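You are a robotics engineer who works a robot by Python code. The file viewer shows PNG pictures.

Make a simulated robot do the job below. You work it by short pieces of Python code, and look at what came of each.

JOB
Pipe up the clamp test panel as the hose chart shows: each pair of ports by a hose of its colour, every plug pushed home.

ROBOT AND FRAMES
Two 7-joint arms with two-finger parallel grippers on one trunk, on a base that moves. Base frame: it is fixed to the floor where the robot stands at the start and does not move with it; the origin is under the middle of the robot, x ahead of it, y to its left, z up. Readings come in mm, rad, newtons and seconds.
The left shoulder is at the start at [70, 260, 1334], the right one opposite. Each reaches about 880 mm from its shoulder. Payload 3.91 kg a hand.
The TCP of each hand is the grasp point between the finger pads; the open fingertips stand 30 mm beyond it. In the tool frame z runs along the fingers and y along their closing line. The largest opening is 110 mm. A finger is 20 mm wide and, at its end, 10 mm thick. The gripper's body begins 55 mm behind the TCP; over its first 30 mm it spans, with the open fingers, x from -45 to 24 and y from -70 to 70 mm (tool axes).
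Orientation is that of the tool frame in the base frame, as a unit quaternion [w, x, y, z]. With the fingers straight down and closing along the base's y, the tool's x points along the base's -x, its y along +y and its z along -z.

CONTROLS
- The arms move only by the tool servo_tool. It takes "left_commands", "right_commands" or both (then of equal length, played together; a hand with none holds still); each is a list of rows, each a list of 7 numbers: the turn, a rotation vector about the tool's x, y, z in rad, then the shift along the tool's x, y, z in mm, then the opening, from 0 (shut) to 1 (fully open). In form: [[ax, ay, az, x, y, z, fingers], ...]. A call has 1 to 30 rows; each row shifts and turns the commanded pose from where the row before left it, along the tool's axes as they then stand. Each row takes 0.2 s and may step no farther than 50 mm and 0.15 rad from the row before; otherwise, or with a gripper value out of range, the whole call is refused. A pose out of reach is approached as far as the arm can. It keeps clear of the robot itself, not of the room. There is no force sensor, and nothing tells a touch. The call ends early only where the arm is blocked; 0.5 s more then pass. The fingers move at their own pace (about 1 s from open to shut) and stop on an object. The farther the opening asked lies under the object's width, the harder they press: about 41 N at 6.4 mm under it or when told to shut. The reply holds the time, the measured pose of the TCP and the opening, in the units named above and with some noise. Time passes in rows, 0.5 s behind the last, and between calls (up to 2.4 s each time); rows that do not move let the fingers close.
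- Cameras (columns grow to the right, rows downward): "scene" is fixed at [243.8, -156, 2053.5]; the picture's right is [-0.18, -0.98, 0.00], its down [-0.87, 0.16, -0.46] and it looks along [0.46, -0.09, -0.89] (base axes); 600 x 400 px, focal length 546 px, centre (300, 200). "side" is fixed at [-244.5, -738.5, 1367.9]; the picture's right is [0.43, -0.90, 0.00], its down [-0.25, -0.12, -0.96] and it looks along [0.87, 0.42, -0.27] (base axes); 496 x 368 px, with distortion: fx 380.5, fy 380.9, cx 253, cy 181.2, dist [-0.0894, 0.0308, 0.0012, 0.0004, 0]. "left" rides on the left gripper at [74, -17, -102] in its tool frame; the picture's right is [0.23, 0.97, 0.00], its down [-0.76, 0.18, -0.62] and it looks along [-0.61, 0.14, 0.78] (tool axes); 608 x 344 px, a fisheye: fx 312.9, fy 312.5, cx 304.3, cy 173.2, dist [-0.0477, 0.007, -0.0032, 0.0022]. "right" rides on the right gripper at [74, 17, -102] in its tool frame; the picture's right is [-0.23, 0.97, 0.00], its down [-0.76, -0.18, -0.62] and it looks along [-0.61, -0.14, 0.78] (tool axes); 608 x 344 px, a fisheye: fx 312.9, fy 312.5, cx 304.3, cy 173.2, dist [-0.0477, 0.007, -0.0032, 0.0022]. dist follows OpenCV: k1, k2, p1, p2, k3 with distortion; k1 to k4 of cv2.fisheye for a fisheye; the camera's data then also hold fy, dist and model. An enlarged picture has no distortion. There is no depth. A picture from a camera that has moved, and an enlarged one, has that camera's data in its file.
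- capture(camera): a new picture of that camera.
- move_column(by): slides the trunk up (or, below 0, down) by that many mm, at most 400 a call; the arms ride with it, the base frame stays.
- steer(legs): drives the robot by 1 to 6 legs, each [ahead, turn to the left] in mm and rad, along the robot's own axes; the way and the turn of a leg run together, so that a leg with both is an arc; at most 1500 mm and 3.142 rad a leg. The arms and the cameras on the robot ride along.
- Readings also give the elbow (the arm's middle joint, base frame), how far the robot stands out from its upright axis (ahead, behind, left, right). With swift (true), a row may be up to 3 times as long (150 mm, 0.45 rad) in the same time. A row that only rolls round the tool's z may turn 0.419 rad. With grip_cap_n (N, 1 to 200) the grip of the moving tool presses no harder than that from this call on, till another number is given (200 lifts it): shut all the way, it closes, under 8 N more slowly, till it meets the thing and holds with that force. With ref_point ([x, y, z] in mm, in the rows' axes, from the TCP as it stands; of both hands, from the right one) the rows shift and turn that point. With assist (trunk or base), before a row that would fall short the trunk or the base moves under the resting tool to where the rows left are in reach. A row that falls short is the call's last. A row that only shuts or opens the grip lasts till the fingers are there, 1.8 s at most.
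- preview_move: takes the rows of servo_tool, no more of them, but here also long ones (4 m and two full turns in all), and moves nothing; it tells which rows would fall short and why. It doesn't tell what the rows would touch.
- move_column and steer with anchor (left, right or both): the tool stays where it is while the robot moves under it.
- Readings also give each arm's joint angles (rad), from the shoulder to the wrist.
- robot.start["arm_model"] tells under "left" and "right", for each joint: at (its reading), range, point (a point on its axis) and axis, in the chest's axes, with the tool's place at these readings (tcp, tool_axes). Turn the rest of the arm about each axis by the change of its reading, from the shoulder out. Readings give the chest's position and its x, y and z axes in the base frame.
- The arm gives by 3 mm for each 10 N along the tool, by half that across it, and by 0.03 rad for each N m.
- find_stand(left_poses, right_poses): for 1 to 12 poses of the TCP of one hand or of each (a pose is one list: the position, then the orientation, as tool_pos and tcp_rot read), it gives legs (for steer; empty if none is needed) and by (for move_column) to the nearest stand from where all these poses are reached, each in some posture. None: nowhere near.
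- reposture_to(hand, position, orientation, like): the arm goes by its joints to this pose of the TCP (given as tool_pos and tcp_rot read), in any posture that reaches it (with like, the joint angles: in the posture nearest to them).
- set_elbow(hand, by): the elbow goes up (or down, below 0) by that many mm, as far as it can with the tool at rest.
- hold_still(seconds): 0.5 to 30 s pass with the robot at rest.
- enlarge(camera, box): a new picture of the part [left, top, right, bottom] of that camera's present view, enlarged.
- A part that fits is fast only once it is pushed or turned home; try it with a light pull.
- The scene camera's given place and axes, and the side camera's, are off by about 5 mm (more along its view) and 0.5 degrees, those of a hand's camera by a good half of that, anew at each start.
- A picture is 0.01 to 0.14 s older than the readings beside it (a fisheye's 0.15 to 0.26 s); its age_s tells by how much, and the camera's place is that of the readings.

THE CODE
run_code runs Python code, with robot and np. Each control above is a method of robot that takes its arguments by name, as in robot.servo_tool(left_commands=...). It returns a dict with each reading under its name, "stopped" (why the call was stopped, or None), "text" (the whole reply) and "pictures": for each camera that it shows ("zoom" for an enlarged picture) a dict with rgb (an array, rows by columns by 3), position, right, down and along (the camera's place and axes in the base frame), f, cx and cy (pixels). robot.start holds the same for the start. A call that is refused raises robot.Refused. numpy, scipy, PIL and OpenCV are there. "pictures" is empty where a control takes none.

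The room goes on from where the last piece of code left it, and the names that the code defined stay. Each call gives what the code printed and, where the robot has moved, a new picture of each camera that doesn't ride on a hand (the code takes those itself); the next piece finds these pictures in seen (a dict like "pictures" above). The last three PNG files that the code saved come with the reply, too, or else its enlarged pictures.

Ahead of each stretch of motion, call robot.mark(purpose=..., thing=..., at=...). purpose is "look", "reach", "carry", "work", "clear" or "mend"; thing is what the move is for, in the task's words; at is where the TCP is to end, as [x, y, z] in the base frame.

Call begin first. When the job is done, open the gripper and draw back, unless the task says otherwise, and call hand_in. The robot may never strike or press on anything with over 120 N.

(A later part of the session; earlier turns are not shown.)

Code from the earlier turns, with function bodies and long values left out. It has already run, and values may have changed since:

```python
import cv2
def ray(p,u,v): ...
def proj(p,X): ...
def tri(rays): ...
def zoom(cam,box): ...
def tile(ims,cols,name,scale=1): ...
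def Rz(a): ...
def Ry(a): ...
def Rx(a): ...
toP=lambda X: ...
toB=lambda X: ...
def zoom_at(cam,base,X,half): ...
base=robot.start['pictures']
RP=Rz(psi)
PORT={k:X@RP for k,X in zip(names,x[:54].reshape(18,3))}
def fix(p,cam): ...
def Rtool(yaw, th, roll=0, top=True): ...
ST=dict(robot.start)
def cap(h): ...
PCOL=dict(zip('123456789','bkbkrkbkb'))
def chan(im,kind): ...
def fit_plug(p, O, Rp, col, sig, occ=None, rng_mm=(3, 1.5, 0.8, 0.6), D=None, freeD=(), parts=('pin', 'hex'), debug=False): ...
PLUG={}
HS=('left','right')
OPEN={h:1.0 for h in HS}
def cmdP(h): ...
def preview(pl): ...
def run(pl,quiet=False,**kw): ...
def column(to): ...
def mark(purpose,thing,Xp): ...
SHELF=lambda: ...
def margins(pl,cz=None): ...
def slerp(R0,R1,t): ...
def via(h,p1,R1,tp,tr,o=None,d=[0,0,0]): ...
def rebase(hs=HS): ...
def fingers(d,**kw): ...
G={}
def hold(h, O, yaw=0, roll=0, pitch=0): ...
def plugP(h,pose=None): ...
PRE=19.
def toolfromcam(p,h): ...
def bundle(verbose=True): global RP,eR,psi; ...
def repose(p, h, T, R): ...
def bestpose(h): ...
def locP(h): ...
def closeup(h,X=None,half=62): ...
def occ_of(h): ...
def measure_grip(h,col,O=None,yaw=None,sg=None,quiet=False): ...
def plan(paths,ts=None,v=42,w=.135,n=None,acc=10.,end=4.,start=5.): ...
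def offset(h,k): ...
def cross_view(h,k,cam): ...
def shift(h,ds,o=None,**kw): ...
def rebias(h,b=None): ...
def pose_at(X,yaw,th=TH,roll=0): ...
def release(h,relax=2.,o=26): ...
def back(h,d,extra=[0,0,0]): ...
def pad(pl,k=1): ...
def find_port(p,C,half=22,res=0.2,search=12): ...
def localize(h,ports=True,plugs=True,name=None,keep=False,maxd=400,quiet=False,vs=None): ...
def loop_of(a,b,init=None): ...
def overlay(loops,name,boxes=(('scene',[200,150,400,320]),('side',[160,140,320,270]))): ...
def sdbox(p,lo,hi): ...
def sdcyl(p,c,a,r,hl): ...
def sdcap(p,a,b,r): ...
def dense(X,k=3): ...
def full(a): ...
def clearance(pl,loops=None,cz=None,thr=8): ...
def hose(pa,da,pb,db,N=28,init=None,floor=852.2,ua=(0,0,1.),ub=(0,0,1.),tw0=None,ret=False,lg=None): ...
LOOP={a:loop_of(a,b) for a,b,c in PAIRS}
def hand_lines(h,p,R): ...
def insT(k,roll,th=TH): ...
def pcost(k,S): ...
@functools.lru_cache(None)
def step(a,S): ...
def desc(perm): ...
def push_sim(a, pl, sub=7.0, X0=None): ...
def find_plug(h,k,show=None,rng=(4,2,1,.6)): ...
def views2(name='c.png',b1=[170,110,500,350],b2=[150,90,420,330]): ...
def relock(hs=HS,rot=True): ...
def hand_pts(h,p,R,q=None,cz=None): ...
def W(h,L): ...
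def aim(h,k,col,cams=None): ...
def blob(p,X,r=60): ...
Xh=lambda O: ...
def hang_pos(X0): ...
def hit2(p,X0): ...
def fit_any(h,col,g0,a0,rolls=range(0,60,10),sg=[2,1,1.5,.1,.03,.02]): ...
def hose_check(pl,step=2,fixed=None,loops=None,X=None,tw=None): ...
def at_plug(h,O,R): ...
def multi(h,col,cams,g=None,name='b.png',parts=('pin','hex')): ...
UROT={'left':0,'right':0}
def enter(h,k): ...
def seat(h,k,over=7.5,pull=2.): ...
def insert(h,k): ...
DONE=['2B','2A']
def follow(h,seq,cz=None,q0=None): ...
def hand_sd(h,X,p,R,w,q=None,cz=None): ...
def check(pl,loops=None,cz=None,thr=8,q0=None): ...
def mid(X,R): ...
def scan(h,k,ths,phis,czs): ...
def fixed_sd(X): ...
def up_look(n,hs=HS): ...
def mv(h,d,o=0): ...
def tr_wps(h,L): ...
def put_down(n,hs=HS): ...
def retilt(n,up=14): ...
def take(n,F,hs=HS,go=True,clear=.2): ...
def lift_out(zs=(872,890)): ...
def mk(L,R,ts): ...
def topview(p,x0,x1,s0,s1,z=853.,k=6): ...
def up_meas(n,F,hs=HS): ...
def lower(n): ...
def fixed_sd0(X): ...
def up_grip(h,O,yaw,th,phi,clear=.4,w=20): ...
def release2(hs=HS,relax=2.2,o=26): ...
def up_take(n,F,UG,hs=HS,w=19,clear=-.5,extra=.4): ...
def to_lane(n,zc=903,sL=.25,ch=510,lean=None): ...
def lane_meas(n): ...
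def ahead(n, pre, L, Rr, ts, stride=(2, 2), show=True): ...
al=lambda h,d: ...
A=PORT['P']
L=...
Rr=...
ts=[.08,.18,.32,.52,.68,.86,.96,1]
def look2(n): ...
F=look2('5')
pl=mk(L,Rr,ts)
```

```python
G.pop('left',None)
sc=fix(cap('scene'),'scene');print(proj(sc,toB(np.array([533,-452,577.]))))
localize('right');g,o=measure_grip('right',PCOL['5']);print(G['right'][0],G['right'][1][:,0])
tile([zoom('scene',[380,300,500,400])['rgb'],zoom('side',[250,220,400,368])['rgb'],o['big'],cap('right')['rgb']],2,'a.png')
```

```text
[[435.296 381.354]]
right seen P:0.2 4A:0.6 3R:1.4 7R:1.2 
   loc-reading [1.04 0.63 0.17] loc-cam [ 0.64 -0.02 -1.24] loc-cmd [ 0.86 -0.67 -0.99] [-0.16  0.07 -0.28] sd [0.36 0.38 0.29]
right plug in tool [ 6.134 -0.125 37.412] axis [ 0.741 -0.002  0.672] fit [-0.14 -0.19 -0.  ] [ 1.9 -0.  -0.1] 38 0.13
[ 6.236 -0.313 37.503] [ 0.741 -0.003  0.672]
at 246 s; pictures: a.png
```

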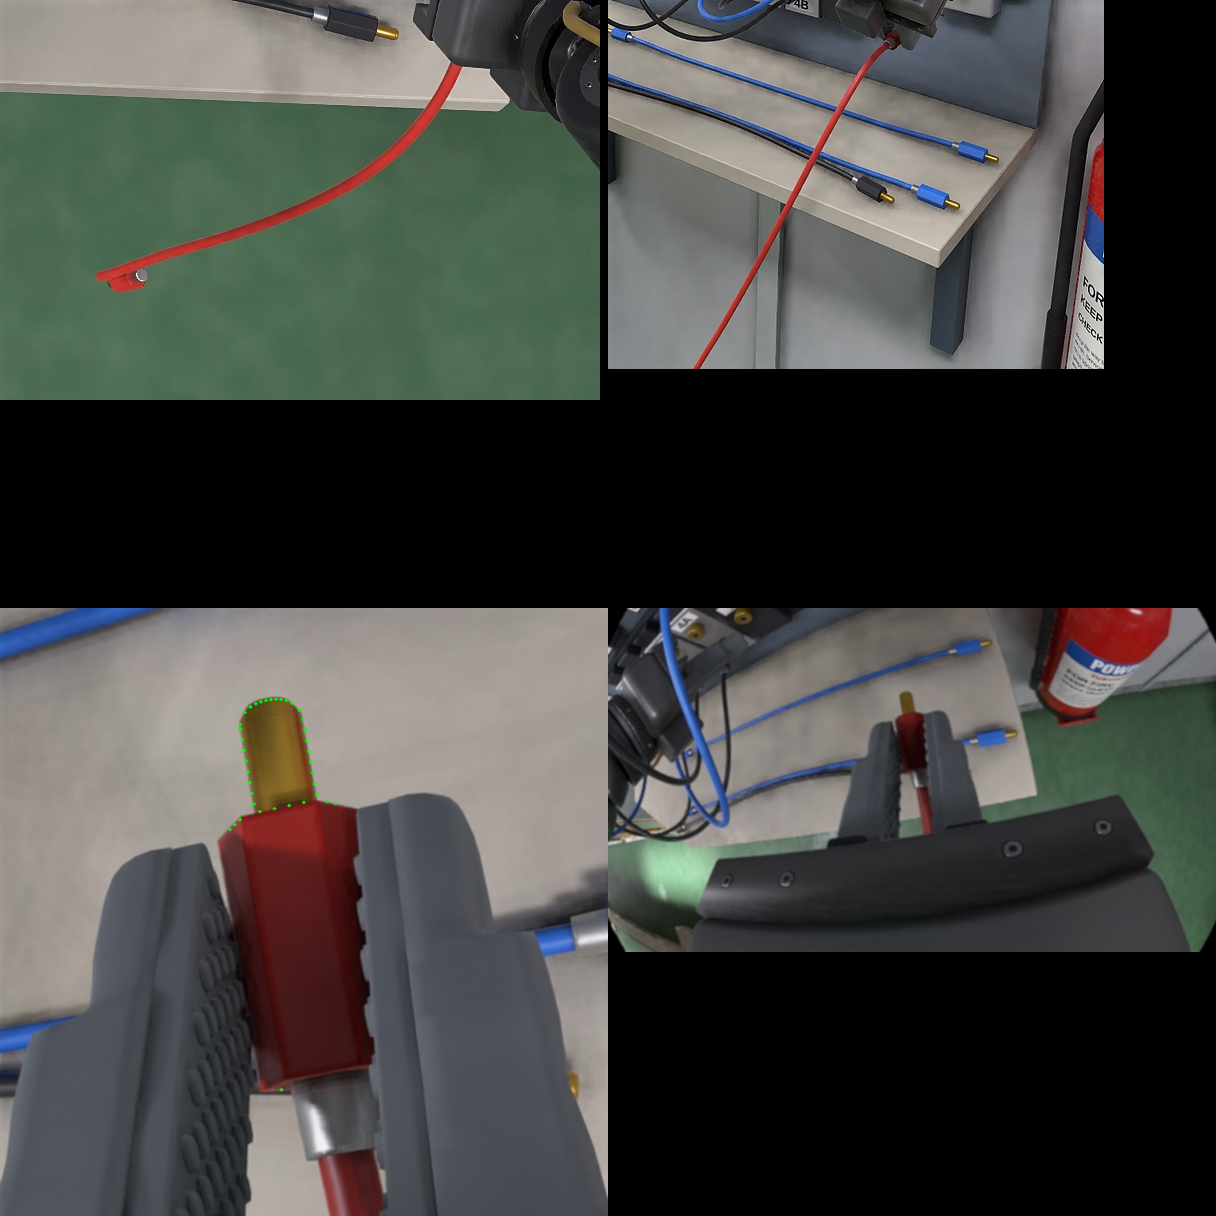

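```python
G['right']=g;relock(('right',))
for k in ('7L','7R'): print(k,PLUG[k])
scan('left','7L',(-10,-3,4),(6,10),(1425,))
A=PORT['P'];OPEN['left']=0.
gL=up_grip('left',*PLUG['7L'],-8,8,w=20)
Lw=[(*back('left',40,[0,12,0]),10),(*pose_at([700,-208,1078],0,45,-12),20),(*pose_at([612,-150,1075],3,48,-12),22),(*pose_at([585,-25,1035],24,36,-20),22),(*pose_at([622,42,985],66,6,-18),20),(gL[0]+[-22,10,70],gL[1],20),(gL[0]+[-14,6,55],gL[1],20)]
for ro in (62,72,82):
    Rr=[([666,-452,1019],0,10),([668,-450,1016],0,15),([678,-435,1005],0,32),([712,-385,989],0,ro-14),([762,-322,983],0,ro-1),(A-[34,1,0],0,ro),(A-[PRE,0,0],0,ro)]
    pl=pad(plan({'left':Lw,'right':W('right',Rr)},ts=[.1,.24,.4,.6,.8,.94,1]),2);print(ro,len(pl['left']),preview(pl));check(pl,thr=20)
    p,R=hold('right',A+[2,0,0],0,ro);M,Q=follow('right',pl['right']+[(p,R,0)]);print('  home:',{a:{k:int(d.min()-3) for k,d in hand_sd('right',full(a),p,R,14,Q[-1]).items() if d.min()<40} for a in DONE},'fixed',fixed_sd(np.delete(hand_pts('right',p,R,Q[-1]),range(38,50),0)).min())
```

```text
7L [array([674.607,  13.732, 855.698]), np.float64(1.5680459343685715)]
7R [array([ 674.076, -503.465,  855.698]), np.float64(-1.5722226822215932)]
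l 7L  -10  0.45/ 77/  2 |  0.48/ 74/  6
l 7L   -3  0.42/ 80/-17 |  0.46/ 76/-12
l 7L    4  0.40/ 79/-29 |  0.43/ 76/-21
62 25 every row is in reach
left margin 0.22@18 panel 51@0 q [ 0.4 -0.1 -0.   1.4  0.3 -1.7 -1.9] near: 0:14 3B/body, 1:7 3B/body, 2:12 3B/body, 19:14 2B/body, 20:7 2B/body, 21:4 2B/body, 22:6 2B/body, 23:6 2B/body, 24:6 2B/body
right margin 0.44@0 panel 48@22 q [ 0.8  0.5 -1.4  1.2  0.  -0.  -0.9] near: 14:14 3A/rail, 15:2 3A/rail, 16:-4 3A/rail, 17:-6 3A/rail, 18:-7 3A/body, 19:-9 3A/body, 20:-9 3A/body, 21:-3 3A/body, 22:1 3A/body, 23:1 3A/body, 24:1 3A/body
hand-hand 110 at 0
  home: {'2B': {}, '2A': {}, '4B': {}, '3B': {}, '3A': {'rail': 26, 'body': 11, 'neck': 24}} fixed 27.391206976450405
72 25 every row is in reach
left margin 0.22@18 panel 52@0 q [ 0.4 -0.1 -0.   1.4  0.3 -1.7 -1.9] near: 0:14 3B/body, 1:7 3B/body, 2:13 3B/body, 19:15 2B/body, 20:8 2B/body, 21:4 2B/body, 22:6 2B/body, 23:6 2B/body, 24:6 2B/body
right margin 0.44@0 panel 47@22 q [ 0.8  0.5 -1.4  1.1  0.2  0.2 -0.8] near: 15:15 3A/rail, 16:7 3A/rail, 17:5 3A/rail, 18:3 3A/body, 19:3 3A/body, 20:3 3A/body, 21:7 3A/body, 22:10 3A/body, 23:10 3A/body, 24:10 3A/body
hand-hand 110 at 0
  home: {'2B': {}, '2A': {}, '4B': {}, '3B': {}, '3A': {'rail': 35, 'body': 18}} fixed 27.209672138648237
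82 27 every row is in reach
left margin 0.22@20 panel 51@0 q [ 0.4 -0.1 -0.   1.4  0.3 -1.7 -1.9] near: 0:14 3B/body, 1:7 3B/body, 2:12 3B/body, 21:14 2B/body, 22:7 2B/body, 23:4 2B/body, 24:6 2B/body, 25:6 2B/body, 26:6 2B/body
right margin 0.44@0 panel 51@24 q [ 0.7  0.4 -1.3  1.   0.2  0.4 -0.7] near: 18:19 3A/rail, 19:17 3A/rail, 20:17 3A/body, 21:16 3A/body, 22:17 3A/body
hand-hand 110 at 0
  home: {'2B': {}, '2A': {}, '4B': {}, '3B': {}, '3A': {'body': 33}} fixed 32.75552010194877
at 254 s; pictures: scene, side
```

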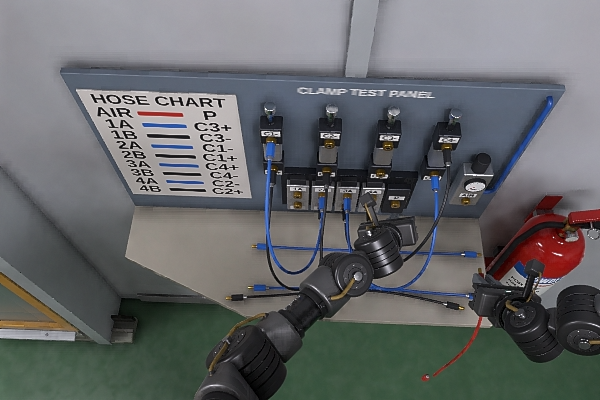

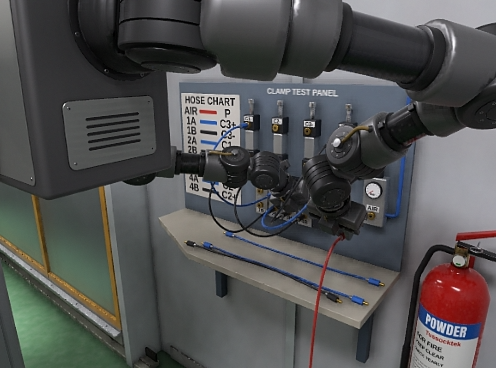

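```python
ro=78
gL=up_grip('left',*PLUG['7L'],-13,8,w=20);Lw[-2]=(gL[0]+[-20,14,70],gL[1],20);Lw[-1]=(gL[0]+[-12,10,55],gL[1],20);Lw[4]=(*pose_at([620,46,985],66,3,-18),20)
Rr=[([666,-452,1019],0,10),([668,-450,1016],0,16),([678,-435,1003],0,34),([712,-385,984],0,ro-14),([762,-322,979],0,ro-1),(A-[34,1,.5],0,ro),(A-[PRE,0,0],0,ro)]
pl=pad(plan({'left':Lw,'right':W('right',Rr)},ts=[.1,.24,.4,.6,.8,.94,1]),2);t=preview(pl);print(len(pl['left']),t);check(pl)
if t.startswith('every'):
    mark('mend','red hose to port P',pl['right'][-1][0]);run(pl)
    if ST['right_gripper_width']>10: d=aim('right','P',PCOL['5'])
```

```text
26 every row is in reach
left margin 0.20@19 panel 51@0 q [ 0.4 -0.2  0.1  1.4  0.3 -1.7 -2. ] near: 1:7 3B/body
right margin 0.44@0 panel 48@23 q [ 0.7  0.5 -1.3  1.1  0.2  0.3 -0.8] near: 
hand-hand 110 at 0
left rows 26 t 261.7 err [ 0.18  1.42 -0.95 -0.16  0.26  0.07] w 19.8 q [ 0.4  -0.16  0.08  1.4   0.5  -1.68 -2.15] chest z 1425.0
right rows 26 t 261.7 err [-0.93  0.23  1.34  0.31  0.16 -0.24] w 14.0 q [ 0.88  0.46 -1.77  1.02  0.55  0.21 -0.44] chest z 1425.0
right seen C3+:0.8 P:0.4 4A:0.5 
   loc-reading [-0.09 -1.1  -1.67] loc-cam [-0.33 -0.22 -0.23] loc-cmd [-1.02 -0.86 -0.31] [ 0.23 -0.   -0.21] sd [0.26 0.28 0.21]
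right plug in tool [ 6.193 -0.099 37.467] axis [ 0.741 -0.003  0.672] fit [ 0.08 -0.03  0.  ] [ 3.4 -0.   0.1] 39 0.1
   right front-port [-19.92  -0.92  -0.32] tip [-7.02 -0.96 -0.3 ] axis deg (y,z) [-0.2  0.1]
at 263 s; pictures: scene, side, b.png
```

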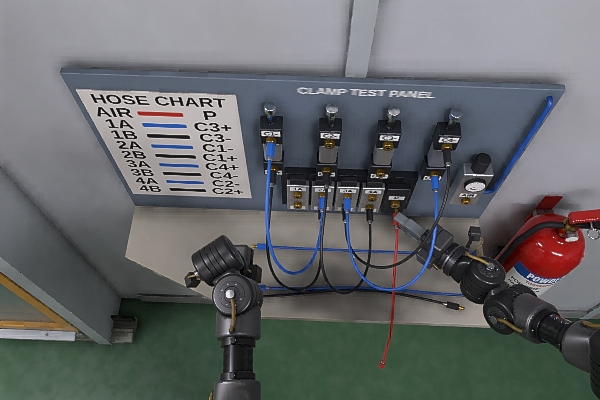

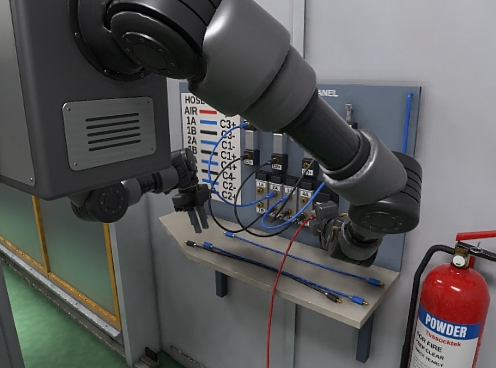

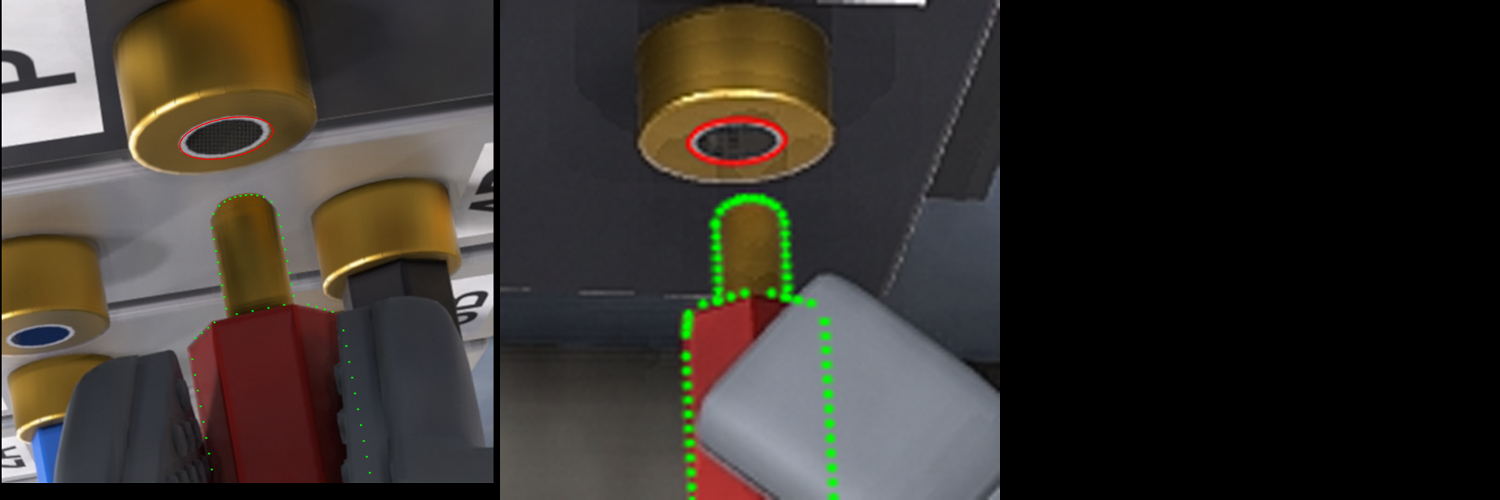

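```python
ok=insert('right','P');print(ok)
tile([zoom('scene',[330,290,450,390])['rgb'],zoom('side',[210,200,350,368])['rgb'],cap('left')['rgb'],cap('right')['rgb']],2,'c.png')
```

```text
entered: front [-6.93  0.9   0.26]
pressed: front [0.08 0.39 0.36] w 14.0
pulled: front [0.62 1.25 0.97]
True
at 268 s; pictures: scene, side, b.png, c.png
```

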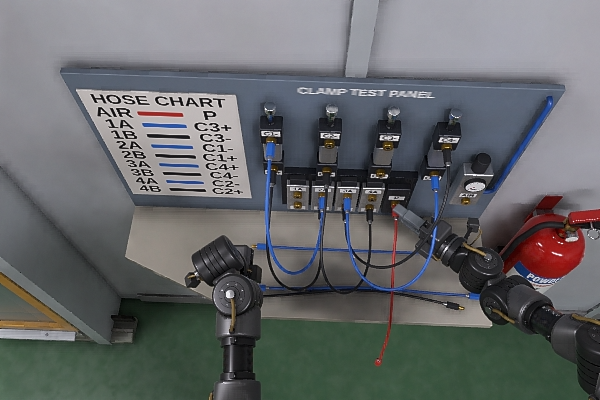

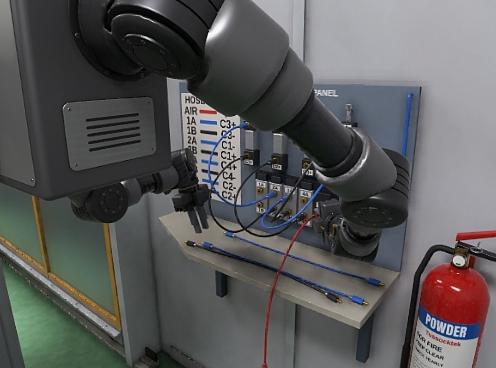

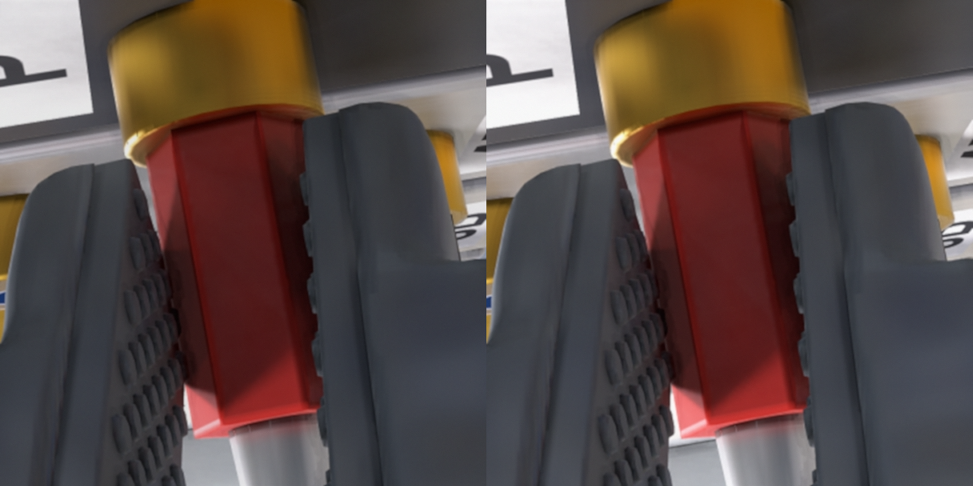

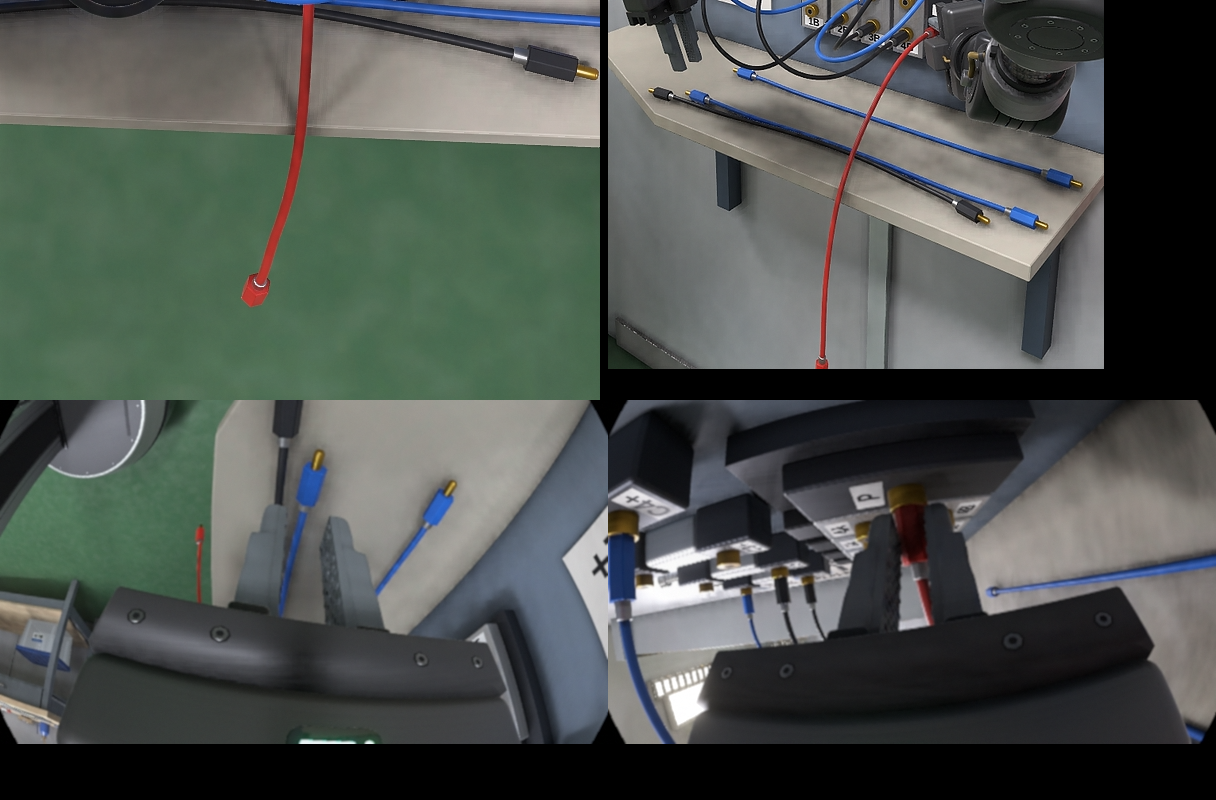

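```python
def rblob(p,X):
    m=(chan(p['rgb'],PCOL['5'])>.5).astype(np.uint8);ppm=p['f']/np.linalg.norm(X-p['position']);k=int(9*ppm)|1
    m=cv2.morphologyEx(m,cv2.MORPH_OPEN,cv2.getStructuringElement(cv2.MORPH_ELLIPSE,(k,k)));n,lab,st,cen=cv2.connectedComponentsWithStats(m)
    i=1+np.argmin(np.linalg.norm(cen[1:]-proj(p,X)[0],axis=1));return cen[i]+.5
localize('left');X0=np.array([570,-300,620.])
ps=[fix(zoom_at('scene',fix(base['scene'],'scene'),toB(X0),50),'scene'),closeup('left',toB(X0),50),fix(zoom('side',[225,307,307,368]),'side')]
tile([p['rgb'] for p in ps],3,'a.png')
X,e=tri([ray(p,*rblob(p,toB(X0))) for p in ps[:2]]);print(toP(X),e)
```

```text
left seen 3L:1.0 7L:1.9 
   loc-reading [-0.02  1.59 -0.16] loc-cam [ 1.57  0.45 -0.99] loc-cmd [ 0.97  1.62 -1.83] [0.03 0.3  0.07] sd [0.34 0.36 0.38]
[ 564.389 -297.418  622.857] [0.4499171512753194, 0.44991715127526555]
at 268 s; pictures: a.png
```

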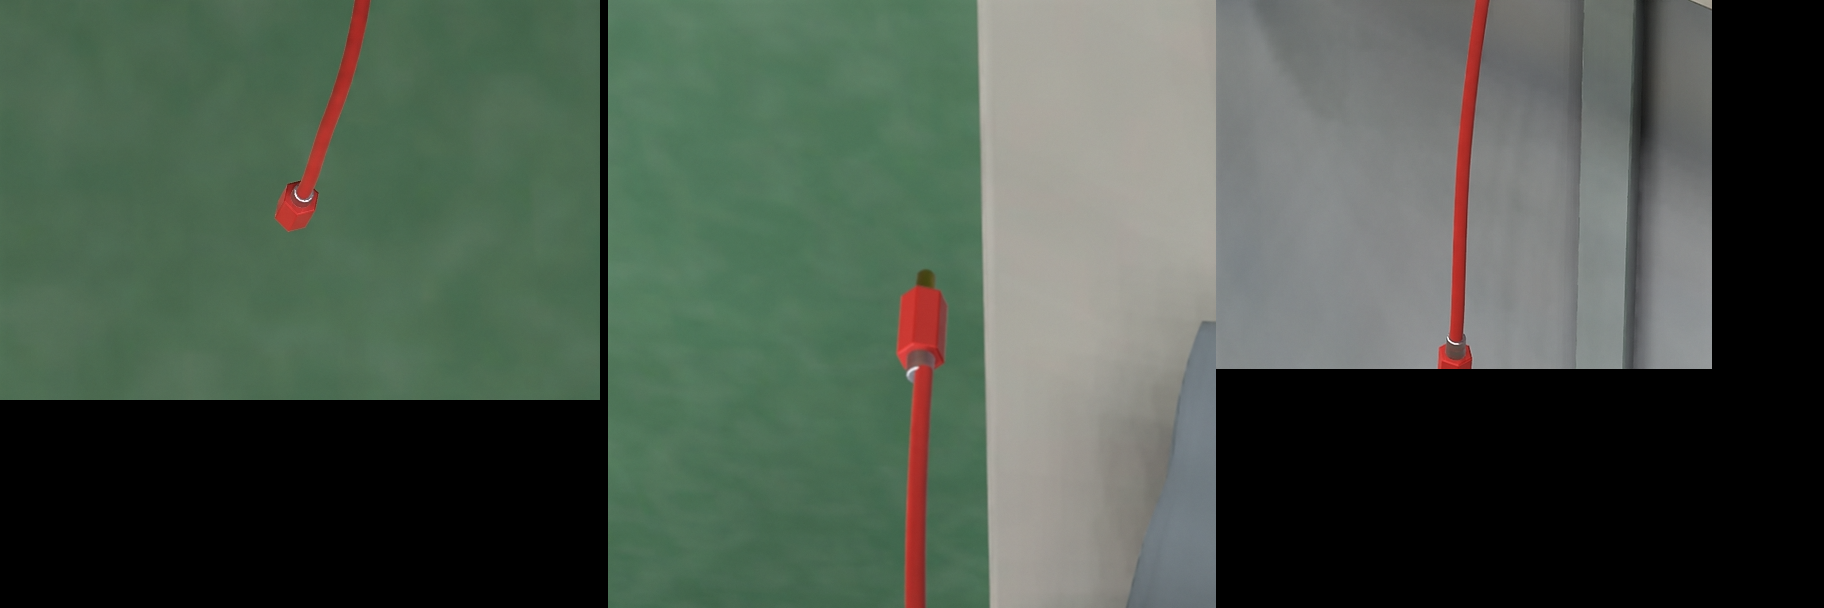

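```python
def Rdown(al,th,tilt=0): return Ry(np.radians(tilt))@Rz(np.radians(al))@Ry(np.pi/2)@Rtool(0,th,0)
OH=np.array([563.7,-297.4,609.4]);GD=np.array([9.5,0,34.5])
def gpose(al,th,O=None,tilt=3): R=Rdown(al,th,tilt);return (OH if O is None else O)-R@GD,R
p0,R0=cmdP('right');sv=OPEN['right']
for cz in (1425,1375,1325):
    for th in (42,50):
        row=[]
        for al_ in (-110,-135,-160,-180):
            p,R=gpose(al_,th)
            Rw=[(*back('right',40),26),(*mid([700,-420,975],slerp(R0,R,.12)),30),(*mid([575,-440,900],slerp(R0,R,.45)),36),(*mid(p+24*R[:,2]-110*R[:,2]+[0,0,30],slerp(R0,R,.85)),40),(p-45*R[:,2],R,40),(p,R,40)]
            s_=plan({'right':Rw})['right'];M,Q=follow('right',s_,cz);row.append('%5.2f/%5.2f q4 %.2f q6 %.1f q7 %.1f'%(M.min(),M[-1],Q[-1][3],Q[-1][5],Q[-1][6]))
        print(cz,th,' | '.join(row))
```

```text
1425 42 -0.15/-0.15 q4 0.10 q6 0.7 q7 0.7 | -0.07/-0.07 q4 0.11 q6 0.4 q7 0.5 | -0.04/-0.04 q4 0.11 q6 0.3 q7 -0.1 | -0.08/-0.08 q4 0.44 q6 0.3 q7 -0.5
1425 50 -0.11/-0.11 q4 0.10 q6 0.6 q7 0.9 | -0.04/-0.04 q4 0.10 q6 0.3 q7 0.8 | -0.01/-0.01 q4 0.13 q6 0.1 q7 0.4 | -0.04/-0.04 q4 0.11 q6 -0.3 q7 1.7
1375 42  0.15/ 0.15 q4 0.18 q6 0.7 q7 0.8 |  0.65/ 0.65 q4 0.73 q6 0.1 q7 0.7 |  0.54/ 0.54 q4 0.78 q6 -0.2 q7 0.8 |  0.33/ 0.33 q4 0.62 q6 -0.2 q7 0.7
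1375 50  0.45/ 0.45 q4 0.49 q6 0.3 q7 0.6 |  0.62/ 0.67 q4 0.82 q6 -0.1 q7 0.8 |  0.57/ 0.57 q4 0.87 q6 -0.4 q7 0.8 |  0.39/ 0.39 q4 0.76 q6 -0.4 q7 0.7
1325 42  0.53/ 0.78 q4 0.87 q6 0.3 q7 0.6 |  0.51/ 0.81 q4 1.10 q6 -0.1 q7 0.8 |  0.50/ 0.68 q4 1.13 q6 -0.4 q7 0.7 |  0.39/ 0.44 q4 1.03 q6 -0.5 q7 0.5
1325 50  0.50/ 0.78 q4 0.95 q6 0.1 q7 0.6 |  0.46/ 0.81 q4 1.15 q6 -0.3 q7 0.8 |  0.45/ 0.69 q4 1.19 q6 -0.6 q7 0.8 |  0.37/ 0.46 q4 1.11 q6 -0.6 q7 0.5
at 268 s; pictures: none, as the robot has not moved
```

```python
release('right',2.2)
AL,THD=-140,44
p,R=gpose(AL,THD);p0,R0=cmdP('right')
Rw=[(*back('right',40),26),(*mid([700,-418,978],slerp(R0,R,.12)),30),(*mid([572,-425,905],slerp(R0,R,.5)),36),(*mid(p+24*R[:,2]-100*R[:,2]+[0,0,42+40],slerp(R0,R,.9)),40),(p-50*R[:,2]+[0,0,42],R,40)]
relock(('left',));Lw=[(gL[0]+[-2,2,42+19],gL[1],20)]
pl=pad(plan({'right':Rw,'left':Lw},ts={'right':None,'left':None}),1);t=preview(pl);print(len(pl['right']),t);check(pl)
print([int(fixed_sd(hand_pts('right',p_,R_)).min()) for p_,R_,o in pl['right']])
LOOP['AIRh']=None
```

```text
right opened 25.8
22 every row is in reach
left margin 0.22@21 panel 96@20 q [ 0.4 -0.2  0.1  1.4  0.2 -1.7 -1.9] near: 18:8 2B/body, 19:7 2B/body, 20:7 2B/body, 21:7 2B/body
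right margin 0.77@11 panel 35@0 q [ 0.3  0.4 -1.3  1.1  0.1 -0.2  0.7] near: 
hand-hand 299 at 0
[10, 16, 38, 72, 90, 86, 79, 82, 69, 57, 55, 56, 51, 56, 64, 72, 78, 86, 75, 66, 61, 61]
at 268 s; pictures: scene, side
```

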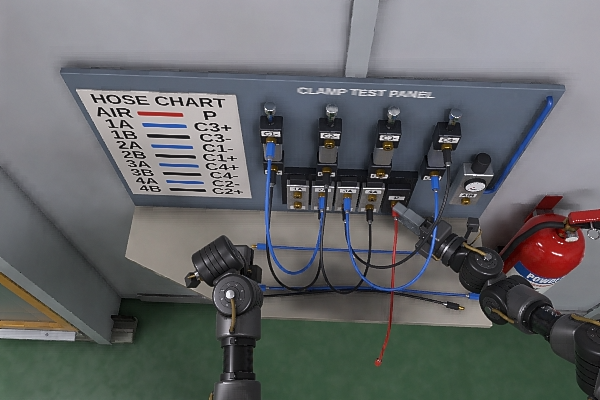

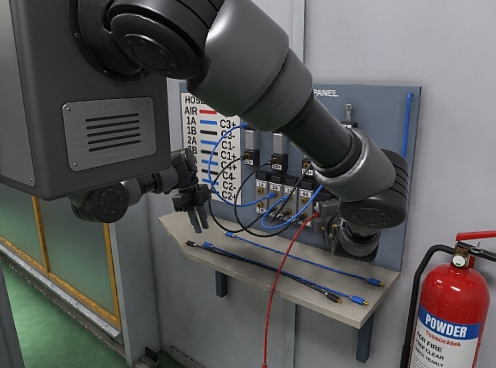

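```python
LOOP.pop('AIRh')
mark('mend','red hose, free plug',pl['right'][-1][0]-[0,0,42]);run(pl);column(ST['chest position'][2]-42)
for h in HS: localize(h)
def hang3(X0,name='a.png'):
    ps=[closeup('right',toB(X0),60),closeup('left',toB(X0),50),fix(zoom_at('scene',fix(base['scene'],'scene'),toB(X0),50),'scene')]
    tile([p['rgb'] for p in ps],3,name);return ps
ps=hang3(np.array([564.4,-297.4,622.9]))
```

```text
right rows 22 t 273.0 err [-1.08  1.21 -0.62  0.11  0.15 -0.22] w 38.8 q [ 0.4   0.42 -1.63  1.08  0.26 -0.2   0.97] chest z 1425.8
left rows 22 t 273.0 err [-2.21  1.89  0.15 -0.07  0.19  0.08] w 19.8 q [ 0.42 -0.17  0.06  1.38  0.51 -1.69 -2.13] chest z 1425.8
column -42.0 [array([-2.5,  1. ,  0.2, -0.1,  0.2,  0.1]), array([-0.8,  1.3, -0.2,  0.1,  0.1, -0.1])]
left seen 3L:0.6 7L:1.3 
   loc-reading [1.04 0.31 0.51] loc-cam [ 2.12 -0.08 -0.79] loc-cmd [-1.48  1.31  0.76] [-0.08  0.14  0.05] sd [0.29 0.33 0.34]
right seen  
   loc-reading [0.29 0.55 1.06] loc-cam [-0.29 -0.55 -1.06] loc-cmd [-0.49  1.76  0.81] [-0.08  0.11 -0.22] sd [0.7  0.7  0.45]
at 274 s; pictures: scene, side, a.png
```

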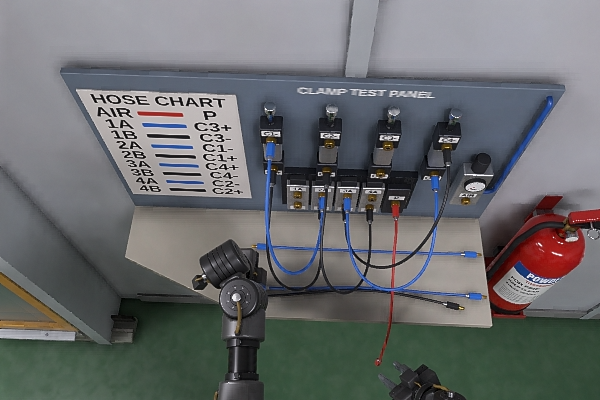

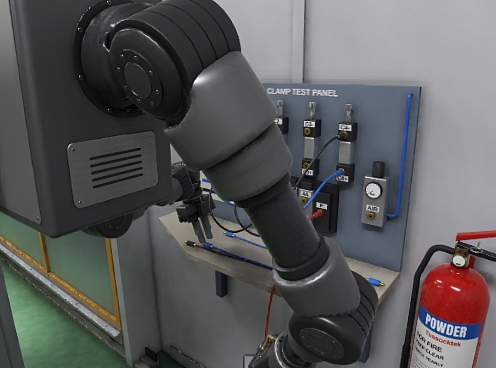

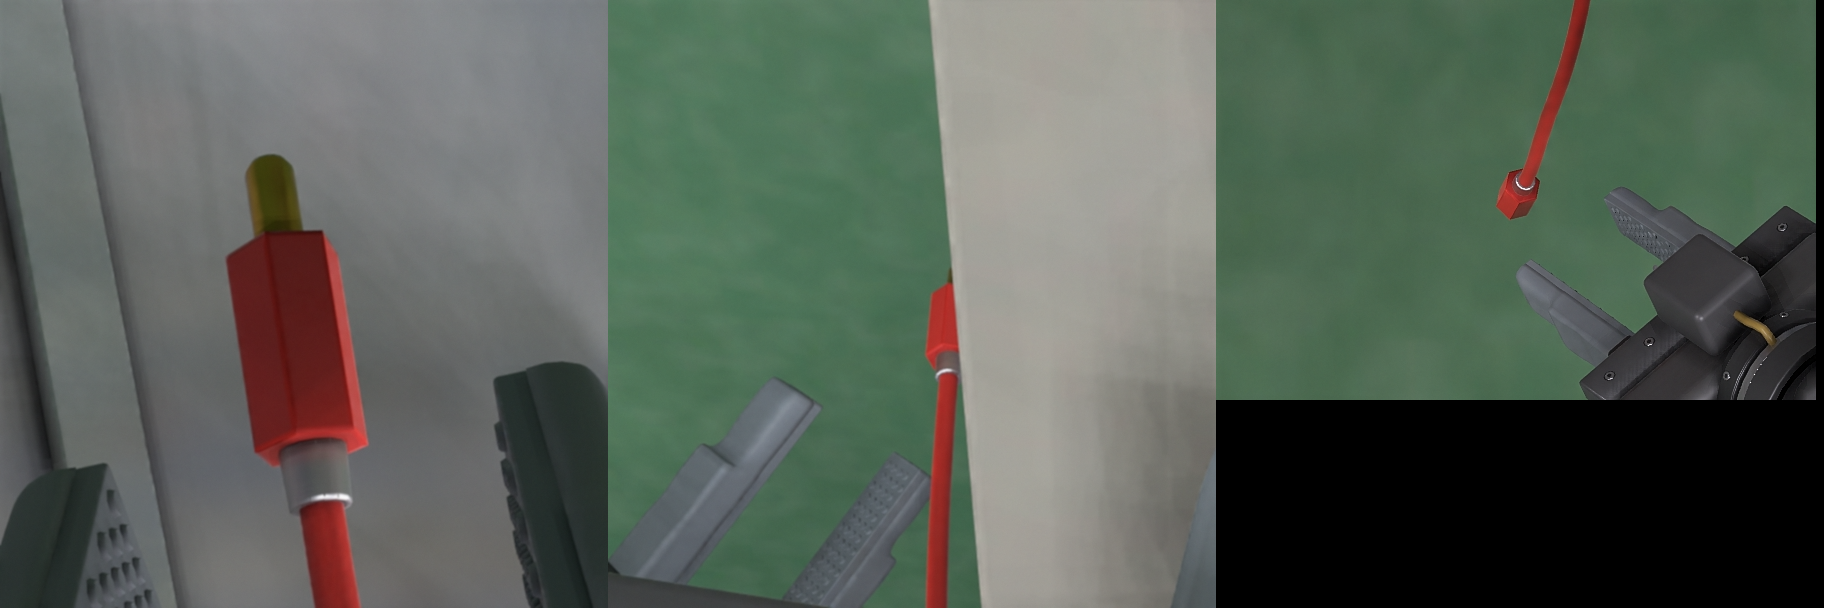

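```python
X0=np.array([564.4,-297.4,622.9])
X,e=tri([ray(p_,*rblob(p_,toB(X0))) for p_ in (ps[0],ps[2])]);Xc=toP(X);print(Xc,e)
a0=np.array([-.05,0,-1.]);a0/=np.linalg.norm(a0);Tt,Rt=locP('right');yv=-Rt[:,1]-a0*(-Rt[:,1]@a0);yv/=np.linalg.norm(yv);B0=np.c_[a0,yv,np.cross(a0,yv)]
out=[]
for p_ in (ps[0],ps[2]):
    res=[]
    for ro in range(-30,30,6):
        v=toB(Xc)-p_['position'];v/=np.linalg.norm(v);Rp=RP@B0@Rx(np.radians(ro));vl=Rp.T@v;Wm=np.zeros((6,6));Wm[:3,:3]=np.eye(3)/3+np.outer(vl,vl)*3;Wm[3:,3:]=np.diag([20,15,15])
        o=fit_plug(p_,toB(Xc+13.5*a0),Rp,PCOL['5'],Wm,rng_mm=(3,1.5,.8,.5),parts=('hex',) if p_ is ps[2] else ('pin','hex'))
        if o: res.append((np.mean(np.minimum(o['res']**2,.25)),ro,o))
    sc_,ro,o=min(res,key=lambda t:t[0]);print(ro,np.degrees(o['x'][3]),round(sc_,3),toP(o['O']),toP(o['R'][:,0]),o['sd']);out.append(o)
tile([o['big'] for o in out],2,'a.png')
rays=[(np.array(p_['position']),(o['O']-13.5*o['R'][:,0]-p_['position'])/np.linalg.norm(o['O']-13.5*o['R'][:,0]-p_['position'])) for p_,o in zip((ps[0],ps[2]),out)];X,e=tri(rays);print(toP(X),e)
```

```text
[ 564.627 -297.754  623.874] [1.2269654447430969, 1.22696544474315]
24 -2.372379538755495 0.026 [ 565.253 -298.036  612.252] [-0.053  0.019 -0.998] [0.14  0.096 0.247 0.02  0.012 0.005]
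24 1.4092656520079883 0.006 [ 566.065 -298.103  610.865] [-0.063  0.023 -0.998] [0.29  0.109 0.104 0.018 0.006 0.006]
[ 566.547 -298.103  625.532] [0.17640281882134468, 0.17640281882131348]
at 274 s; pictures: a.png
```

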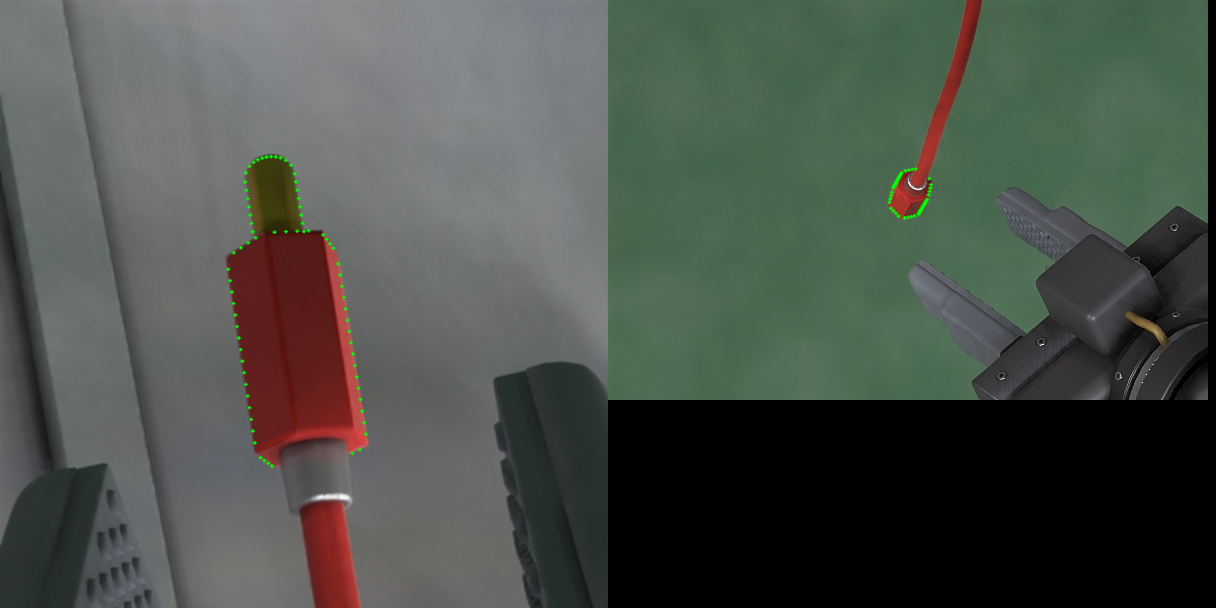

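```python
a1=np.array([-.058,.02,-.998]);a1/=np.linalg.norm(a1);Oh=np.array([566.2,-298.1,625.5])+13.5*a1
yv=-Rt[:,1]-a1*(-Rt[:,1]@a1);yv/=np.linalg.norm(yv);B1=np.c_[a1,yv,np.cross(a1,yv)]@Rx(np.radians(-6.5))
R=B1@Rtool(0,43,0);p=Oh-R@GD
relock(('right',))
pl=pad(plan({'right':[(p-18*R[:,2],R,32),(p,R,28)]},v=22),2);t=preview(pl);print(len(pl['right']),t)
if t.startswith('every'):
    mark('mend','red hose, free plug',p);run(pl);localize('right')
    g,o=fit_any('right',PCOL['5'],GD,[np.cos(.75),0,np.sin(.75)],rolls=(18,24,30,36),sg=[2,3,2,.1,.05,.05])
    T_,R_=locP('right');print('by triangulation',np.round((Oh-T_)@R_,1))
    tile([o['big'],fix(zoom_at('scene',fix(base['scene'],'scene'),toB(X0),50),'scene')['rgb']],2,'a.png')
```

```text
6 every row is in reach
right rows 6 t 275.9 err [-1.63  0.04 -1.37  0.31  0.06  0.  ] w 28.1 q [ 0.43  0.21 -1.64  0.61  0.21  0.15  1.  ] chest z 1383.9
right seen  
   loc-reading [-0.24 -0.22  0.35] loc-cam [ 0.24  0.22 -0.35] loc-cmd [-1.87 -0.19 -1.02] [0.26 0.05 0.02] sd [0.7  0.7  0.45]
right roll 18 plug in tool [ 6.799 -0.866 36.324] axis [0.752 0.001 0.659] rms 0.08 sd [0.208 0.128 0.586 0.02  0.015 0.005]
by triangulation [ 7.7 -1.2 34.7]
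at 276 s; pictures: scene, side, a.png
```

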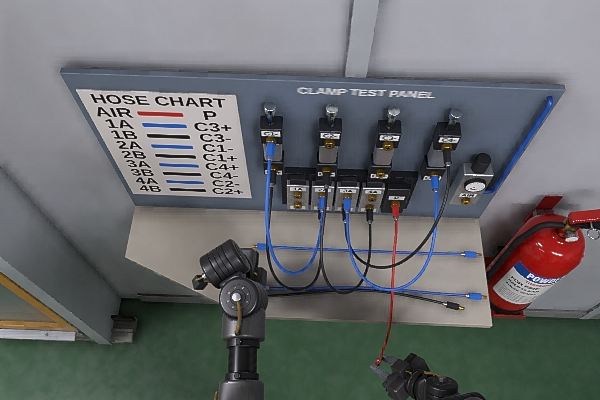

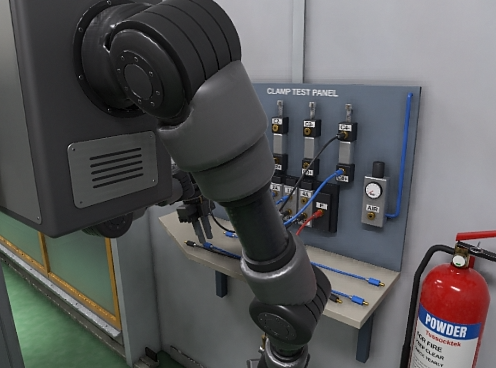

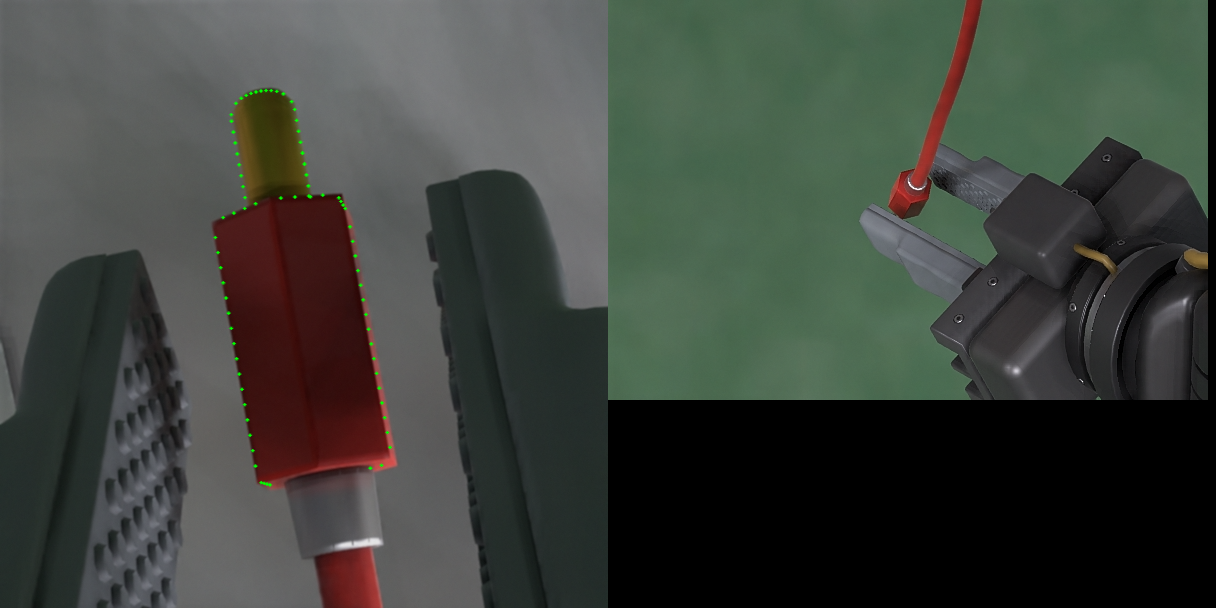

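```python
p,R=cmdP('right');p=p+R@[-2.4,-1,1.]
run({'right':[(p,R,28),(p,R,28),(p,R,0),(p,R,0)]});localize('right',quiet=True)
G['right'],o=fit_any('right',PCOL['5'],GD,[np.cos(.72),0,np.sin(.72)],rolls=(24,30,36),sg=[2,1,2,.1,.05,.02])
tile([o['big']],1,'a.png');print(np.round(G['right'][1],2),[np.round(v,2) for v in plugP('right',locP('right'))])
```

```text
right rows 4 t 277.4 err [-1.39 -0.49  0.08  0.31  0.06  0.  ] w 12.2 q [ 0.44  0.22 -1.64  0.62  0.2   0.15  1.  ] chest z 1383.9
right roll 36 plug in tool [ 9.771 -0.497 36.22 ] axis [ 0.751 -0.003  0.66 ] rms 0.11 sd [0.462 0.631 1.118 0.069 0.016 0.013]
[[ 0.75  0.43  0.5 ]
 [-0.   -0.76  0.65]
 [ 0.66 -0.49 -0.57]] [array([ 567.29, -296.55,  611.03]), array([-0.08,  0.  , -1.  ])]
at 277 s; pictures: scene, side, a.png
```

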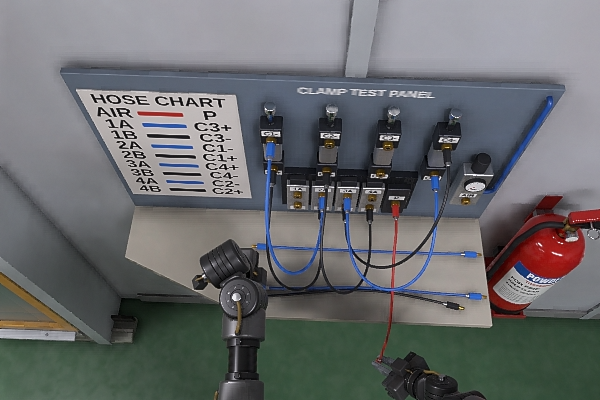

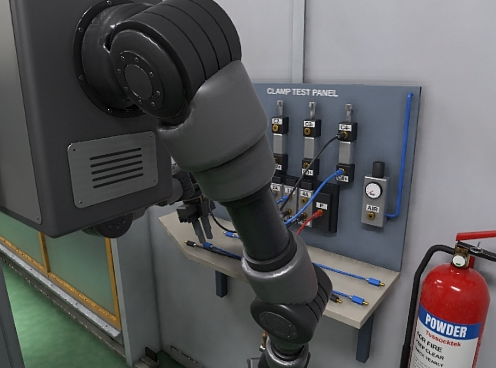

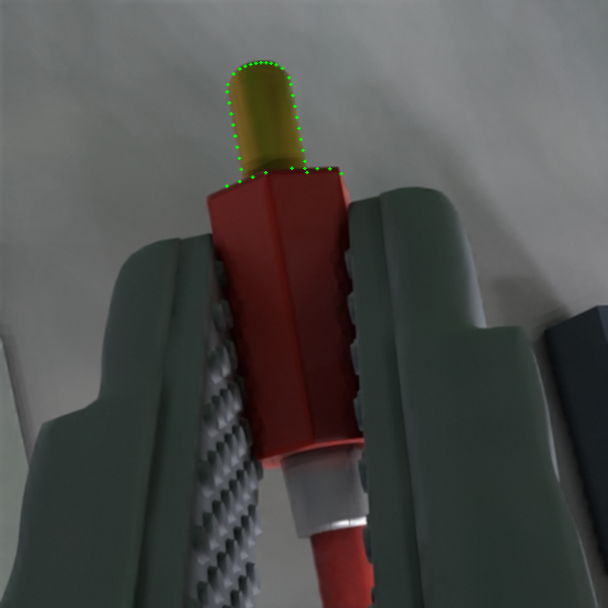

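```python
t42=np.radians(42);a_=np.array([np.cos(t42),0,np.sin(t42)]);G['right']=(np.array([9.9,0,35.8]),np.c_[a_,[0,-1,0],np.cross(a_,[0,-1,0])]@Rx(np.radians(30)));UROT['right']=np.radians(30)
def au(h,O,a,u):
    a=np.array(a,float);a/=np.linalg.norm(a);u=np.array(u,float);u-=a*(a@u);u/=np.linalg.norm(u);R=np.c_[a,np.cross(u,a),u]@Rtool(0,42,0);return (np.array(O,float)-R@G[h][0],R,0)
relock(('right',));A=PORT['AIR']
Rw=[au('right',[540,-340,685],[-.1,-.48,-.87],[-.7,-.57,.42]),au('right',[525,-440,815],[-.03,-.94,-.33],[-.4,-.28,.87]),au('right',[575,-495,935],[.52,-.85,0],[-.05,-.03,1]),au('right',[695,-470,1000],[.96,-.27,0],[0,0,1]),*W('right',[(A-[36,0,0],),(A-[PRE,0,0],)])]
pl=pad(plan({'right':Rw}),2);t=preview(pl);print(len(pl['right']),t);check(pl)
print([int(fixed_sd(hand_pts('right',p_,R_)).min()) for p_,R_,o in pl['right']])
tt=np.linspace(0,1,29)[:,None];X0_=np.array([np.interp(tt[:,0],[0,.2,.5,.75,1],v) for v in([797,720,612,575,569],[-296]*5,[983,950,856,755,646])]).T
Xs=hose_check(pl,fixed={'left':(PORT['P'],np.array([1.,0,0]),np.array([0,0,1.]))},X=X0_,tw=0.)
```

```text
30 every row is in reach
right margin -0.02@16 panel 48@6 q [ 0.5  0.3 -0.2  1.6 -0.6 -1.3 -2.3] near: 
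hand-hand 276 at 10
[64, 59, 56, 50, 52, 50, 48, 49, 52, 58, 64, 64, 61, 59, 61, 67, 76, 87, 98, 110, 122, 132, 140, 109, 76, 51, 33, 25, 25, 25]
1: ch399 z658 tw-0.8 hand28 4B:57 | 3: ch384 z685 tw-0.8 hand27 4B:52 | 5: ch363 z724 tw-0.8 hand29 4B:37 | 7: ch347 z760 tw-0.7 hand32 4B:22 | 9: ch337 z796 tw-0.5 hand35 4B:21 | 11: ch329 z835 tw-0.3 hand37 4B:26 | 13: ch319 z866 tw-0.2 hand37 4B:32 | 15: ch309 z884 tw-0.0 hand38 4B:38 | 17: ch293 z903 tw0.1 hand38 4B:43 | 19: ch268 z916 tw0.3 hand39 4B:45 | 21: ch238 z922 tw0.5 hand40 4B:47 | 23: ch196 z924 tw0.6 hand40 4B:49 | 25: ch158 z923 tw0.5 hand40 4B:52 | 27: ch152 z924 tw0.4 hand40 4B:54 | 29: ch152 z924 tw0.4 hand40 4B:54
at 277 s; pictures: scene, side
```

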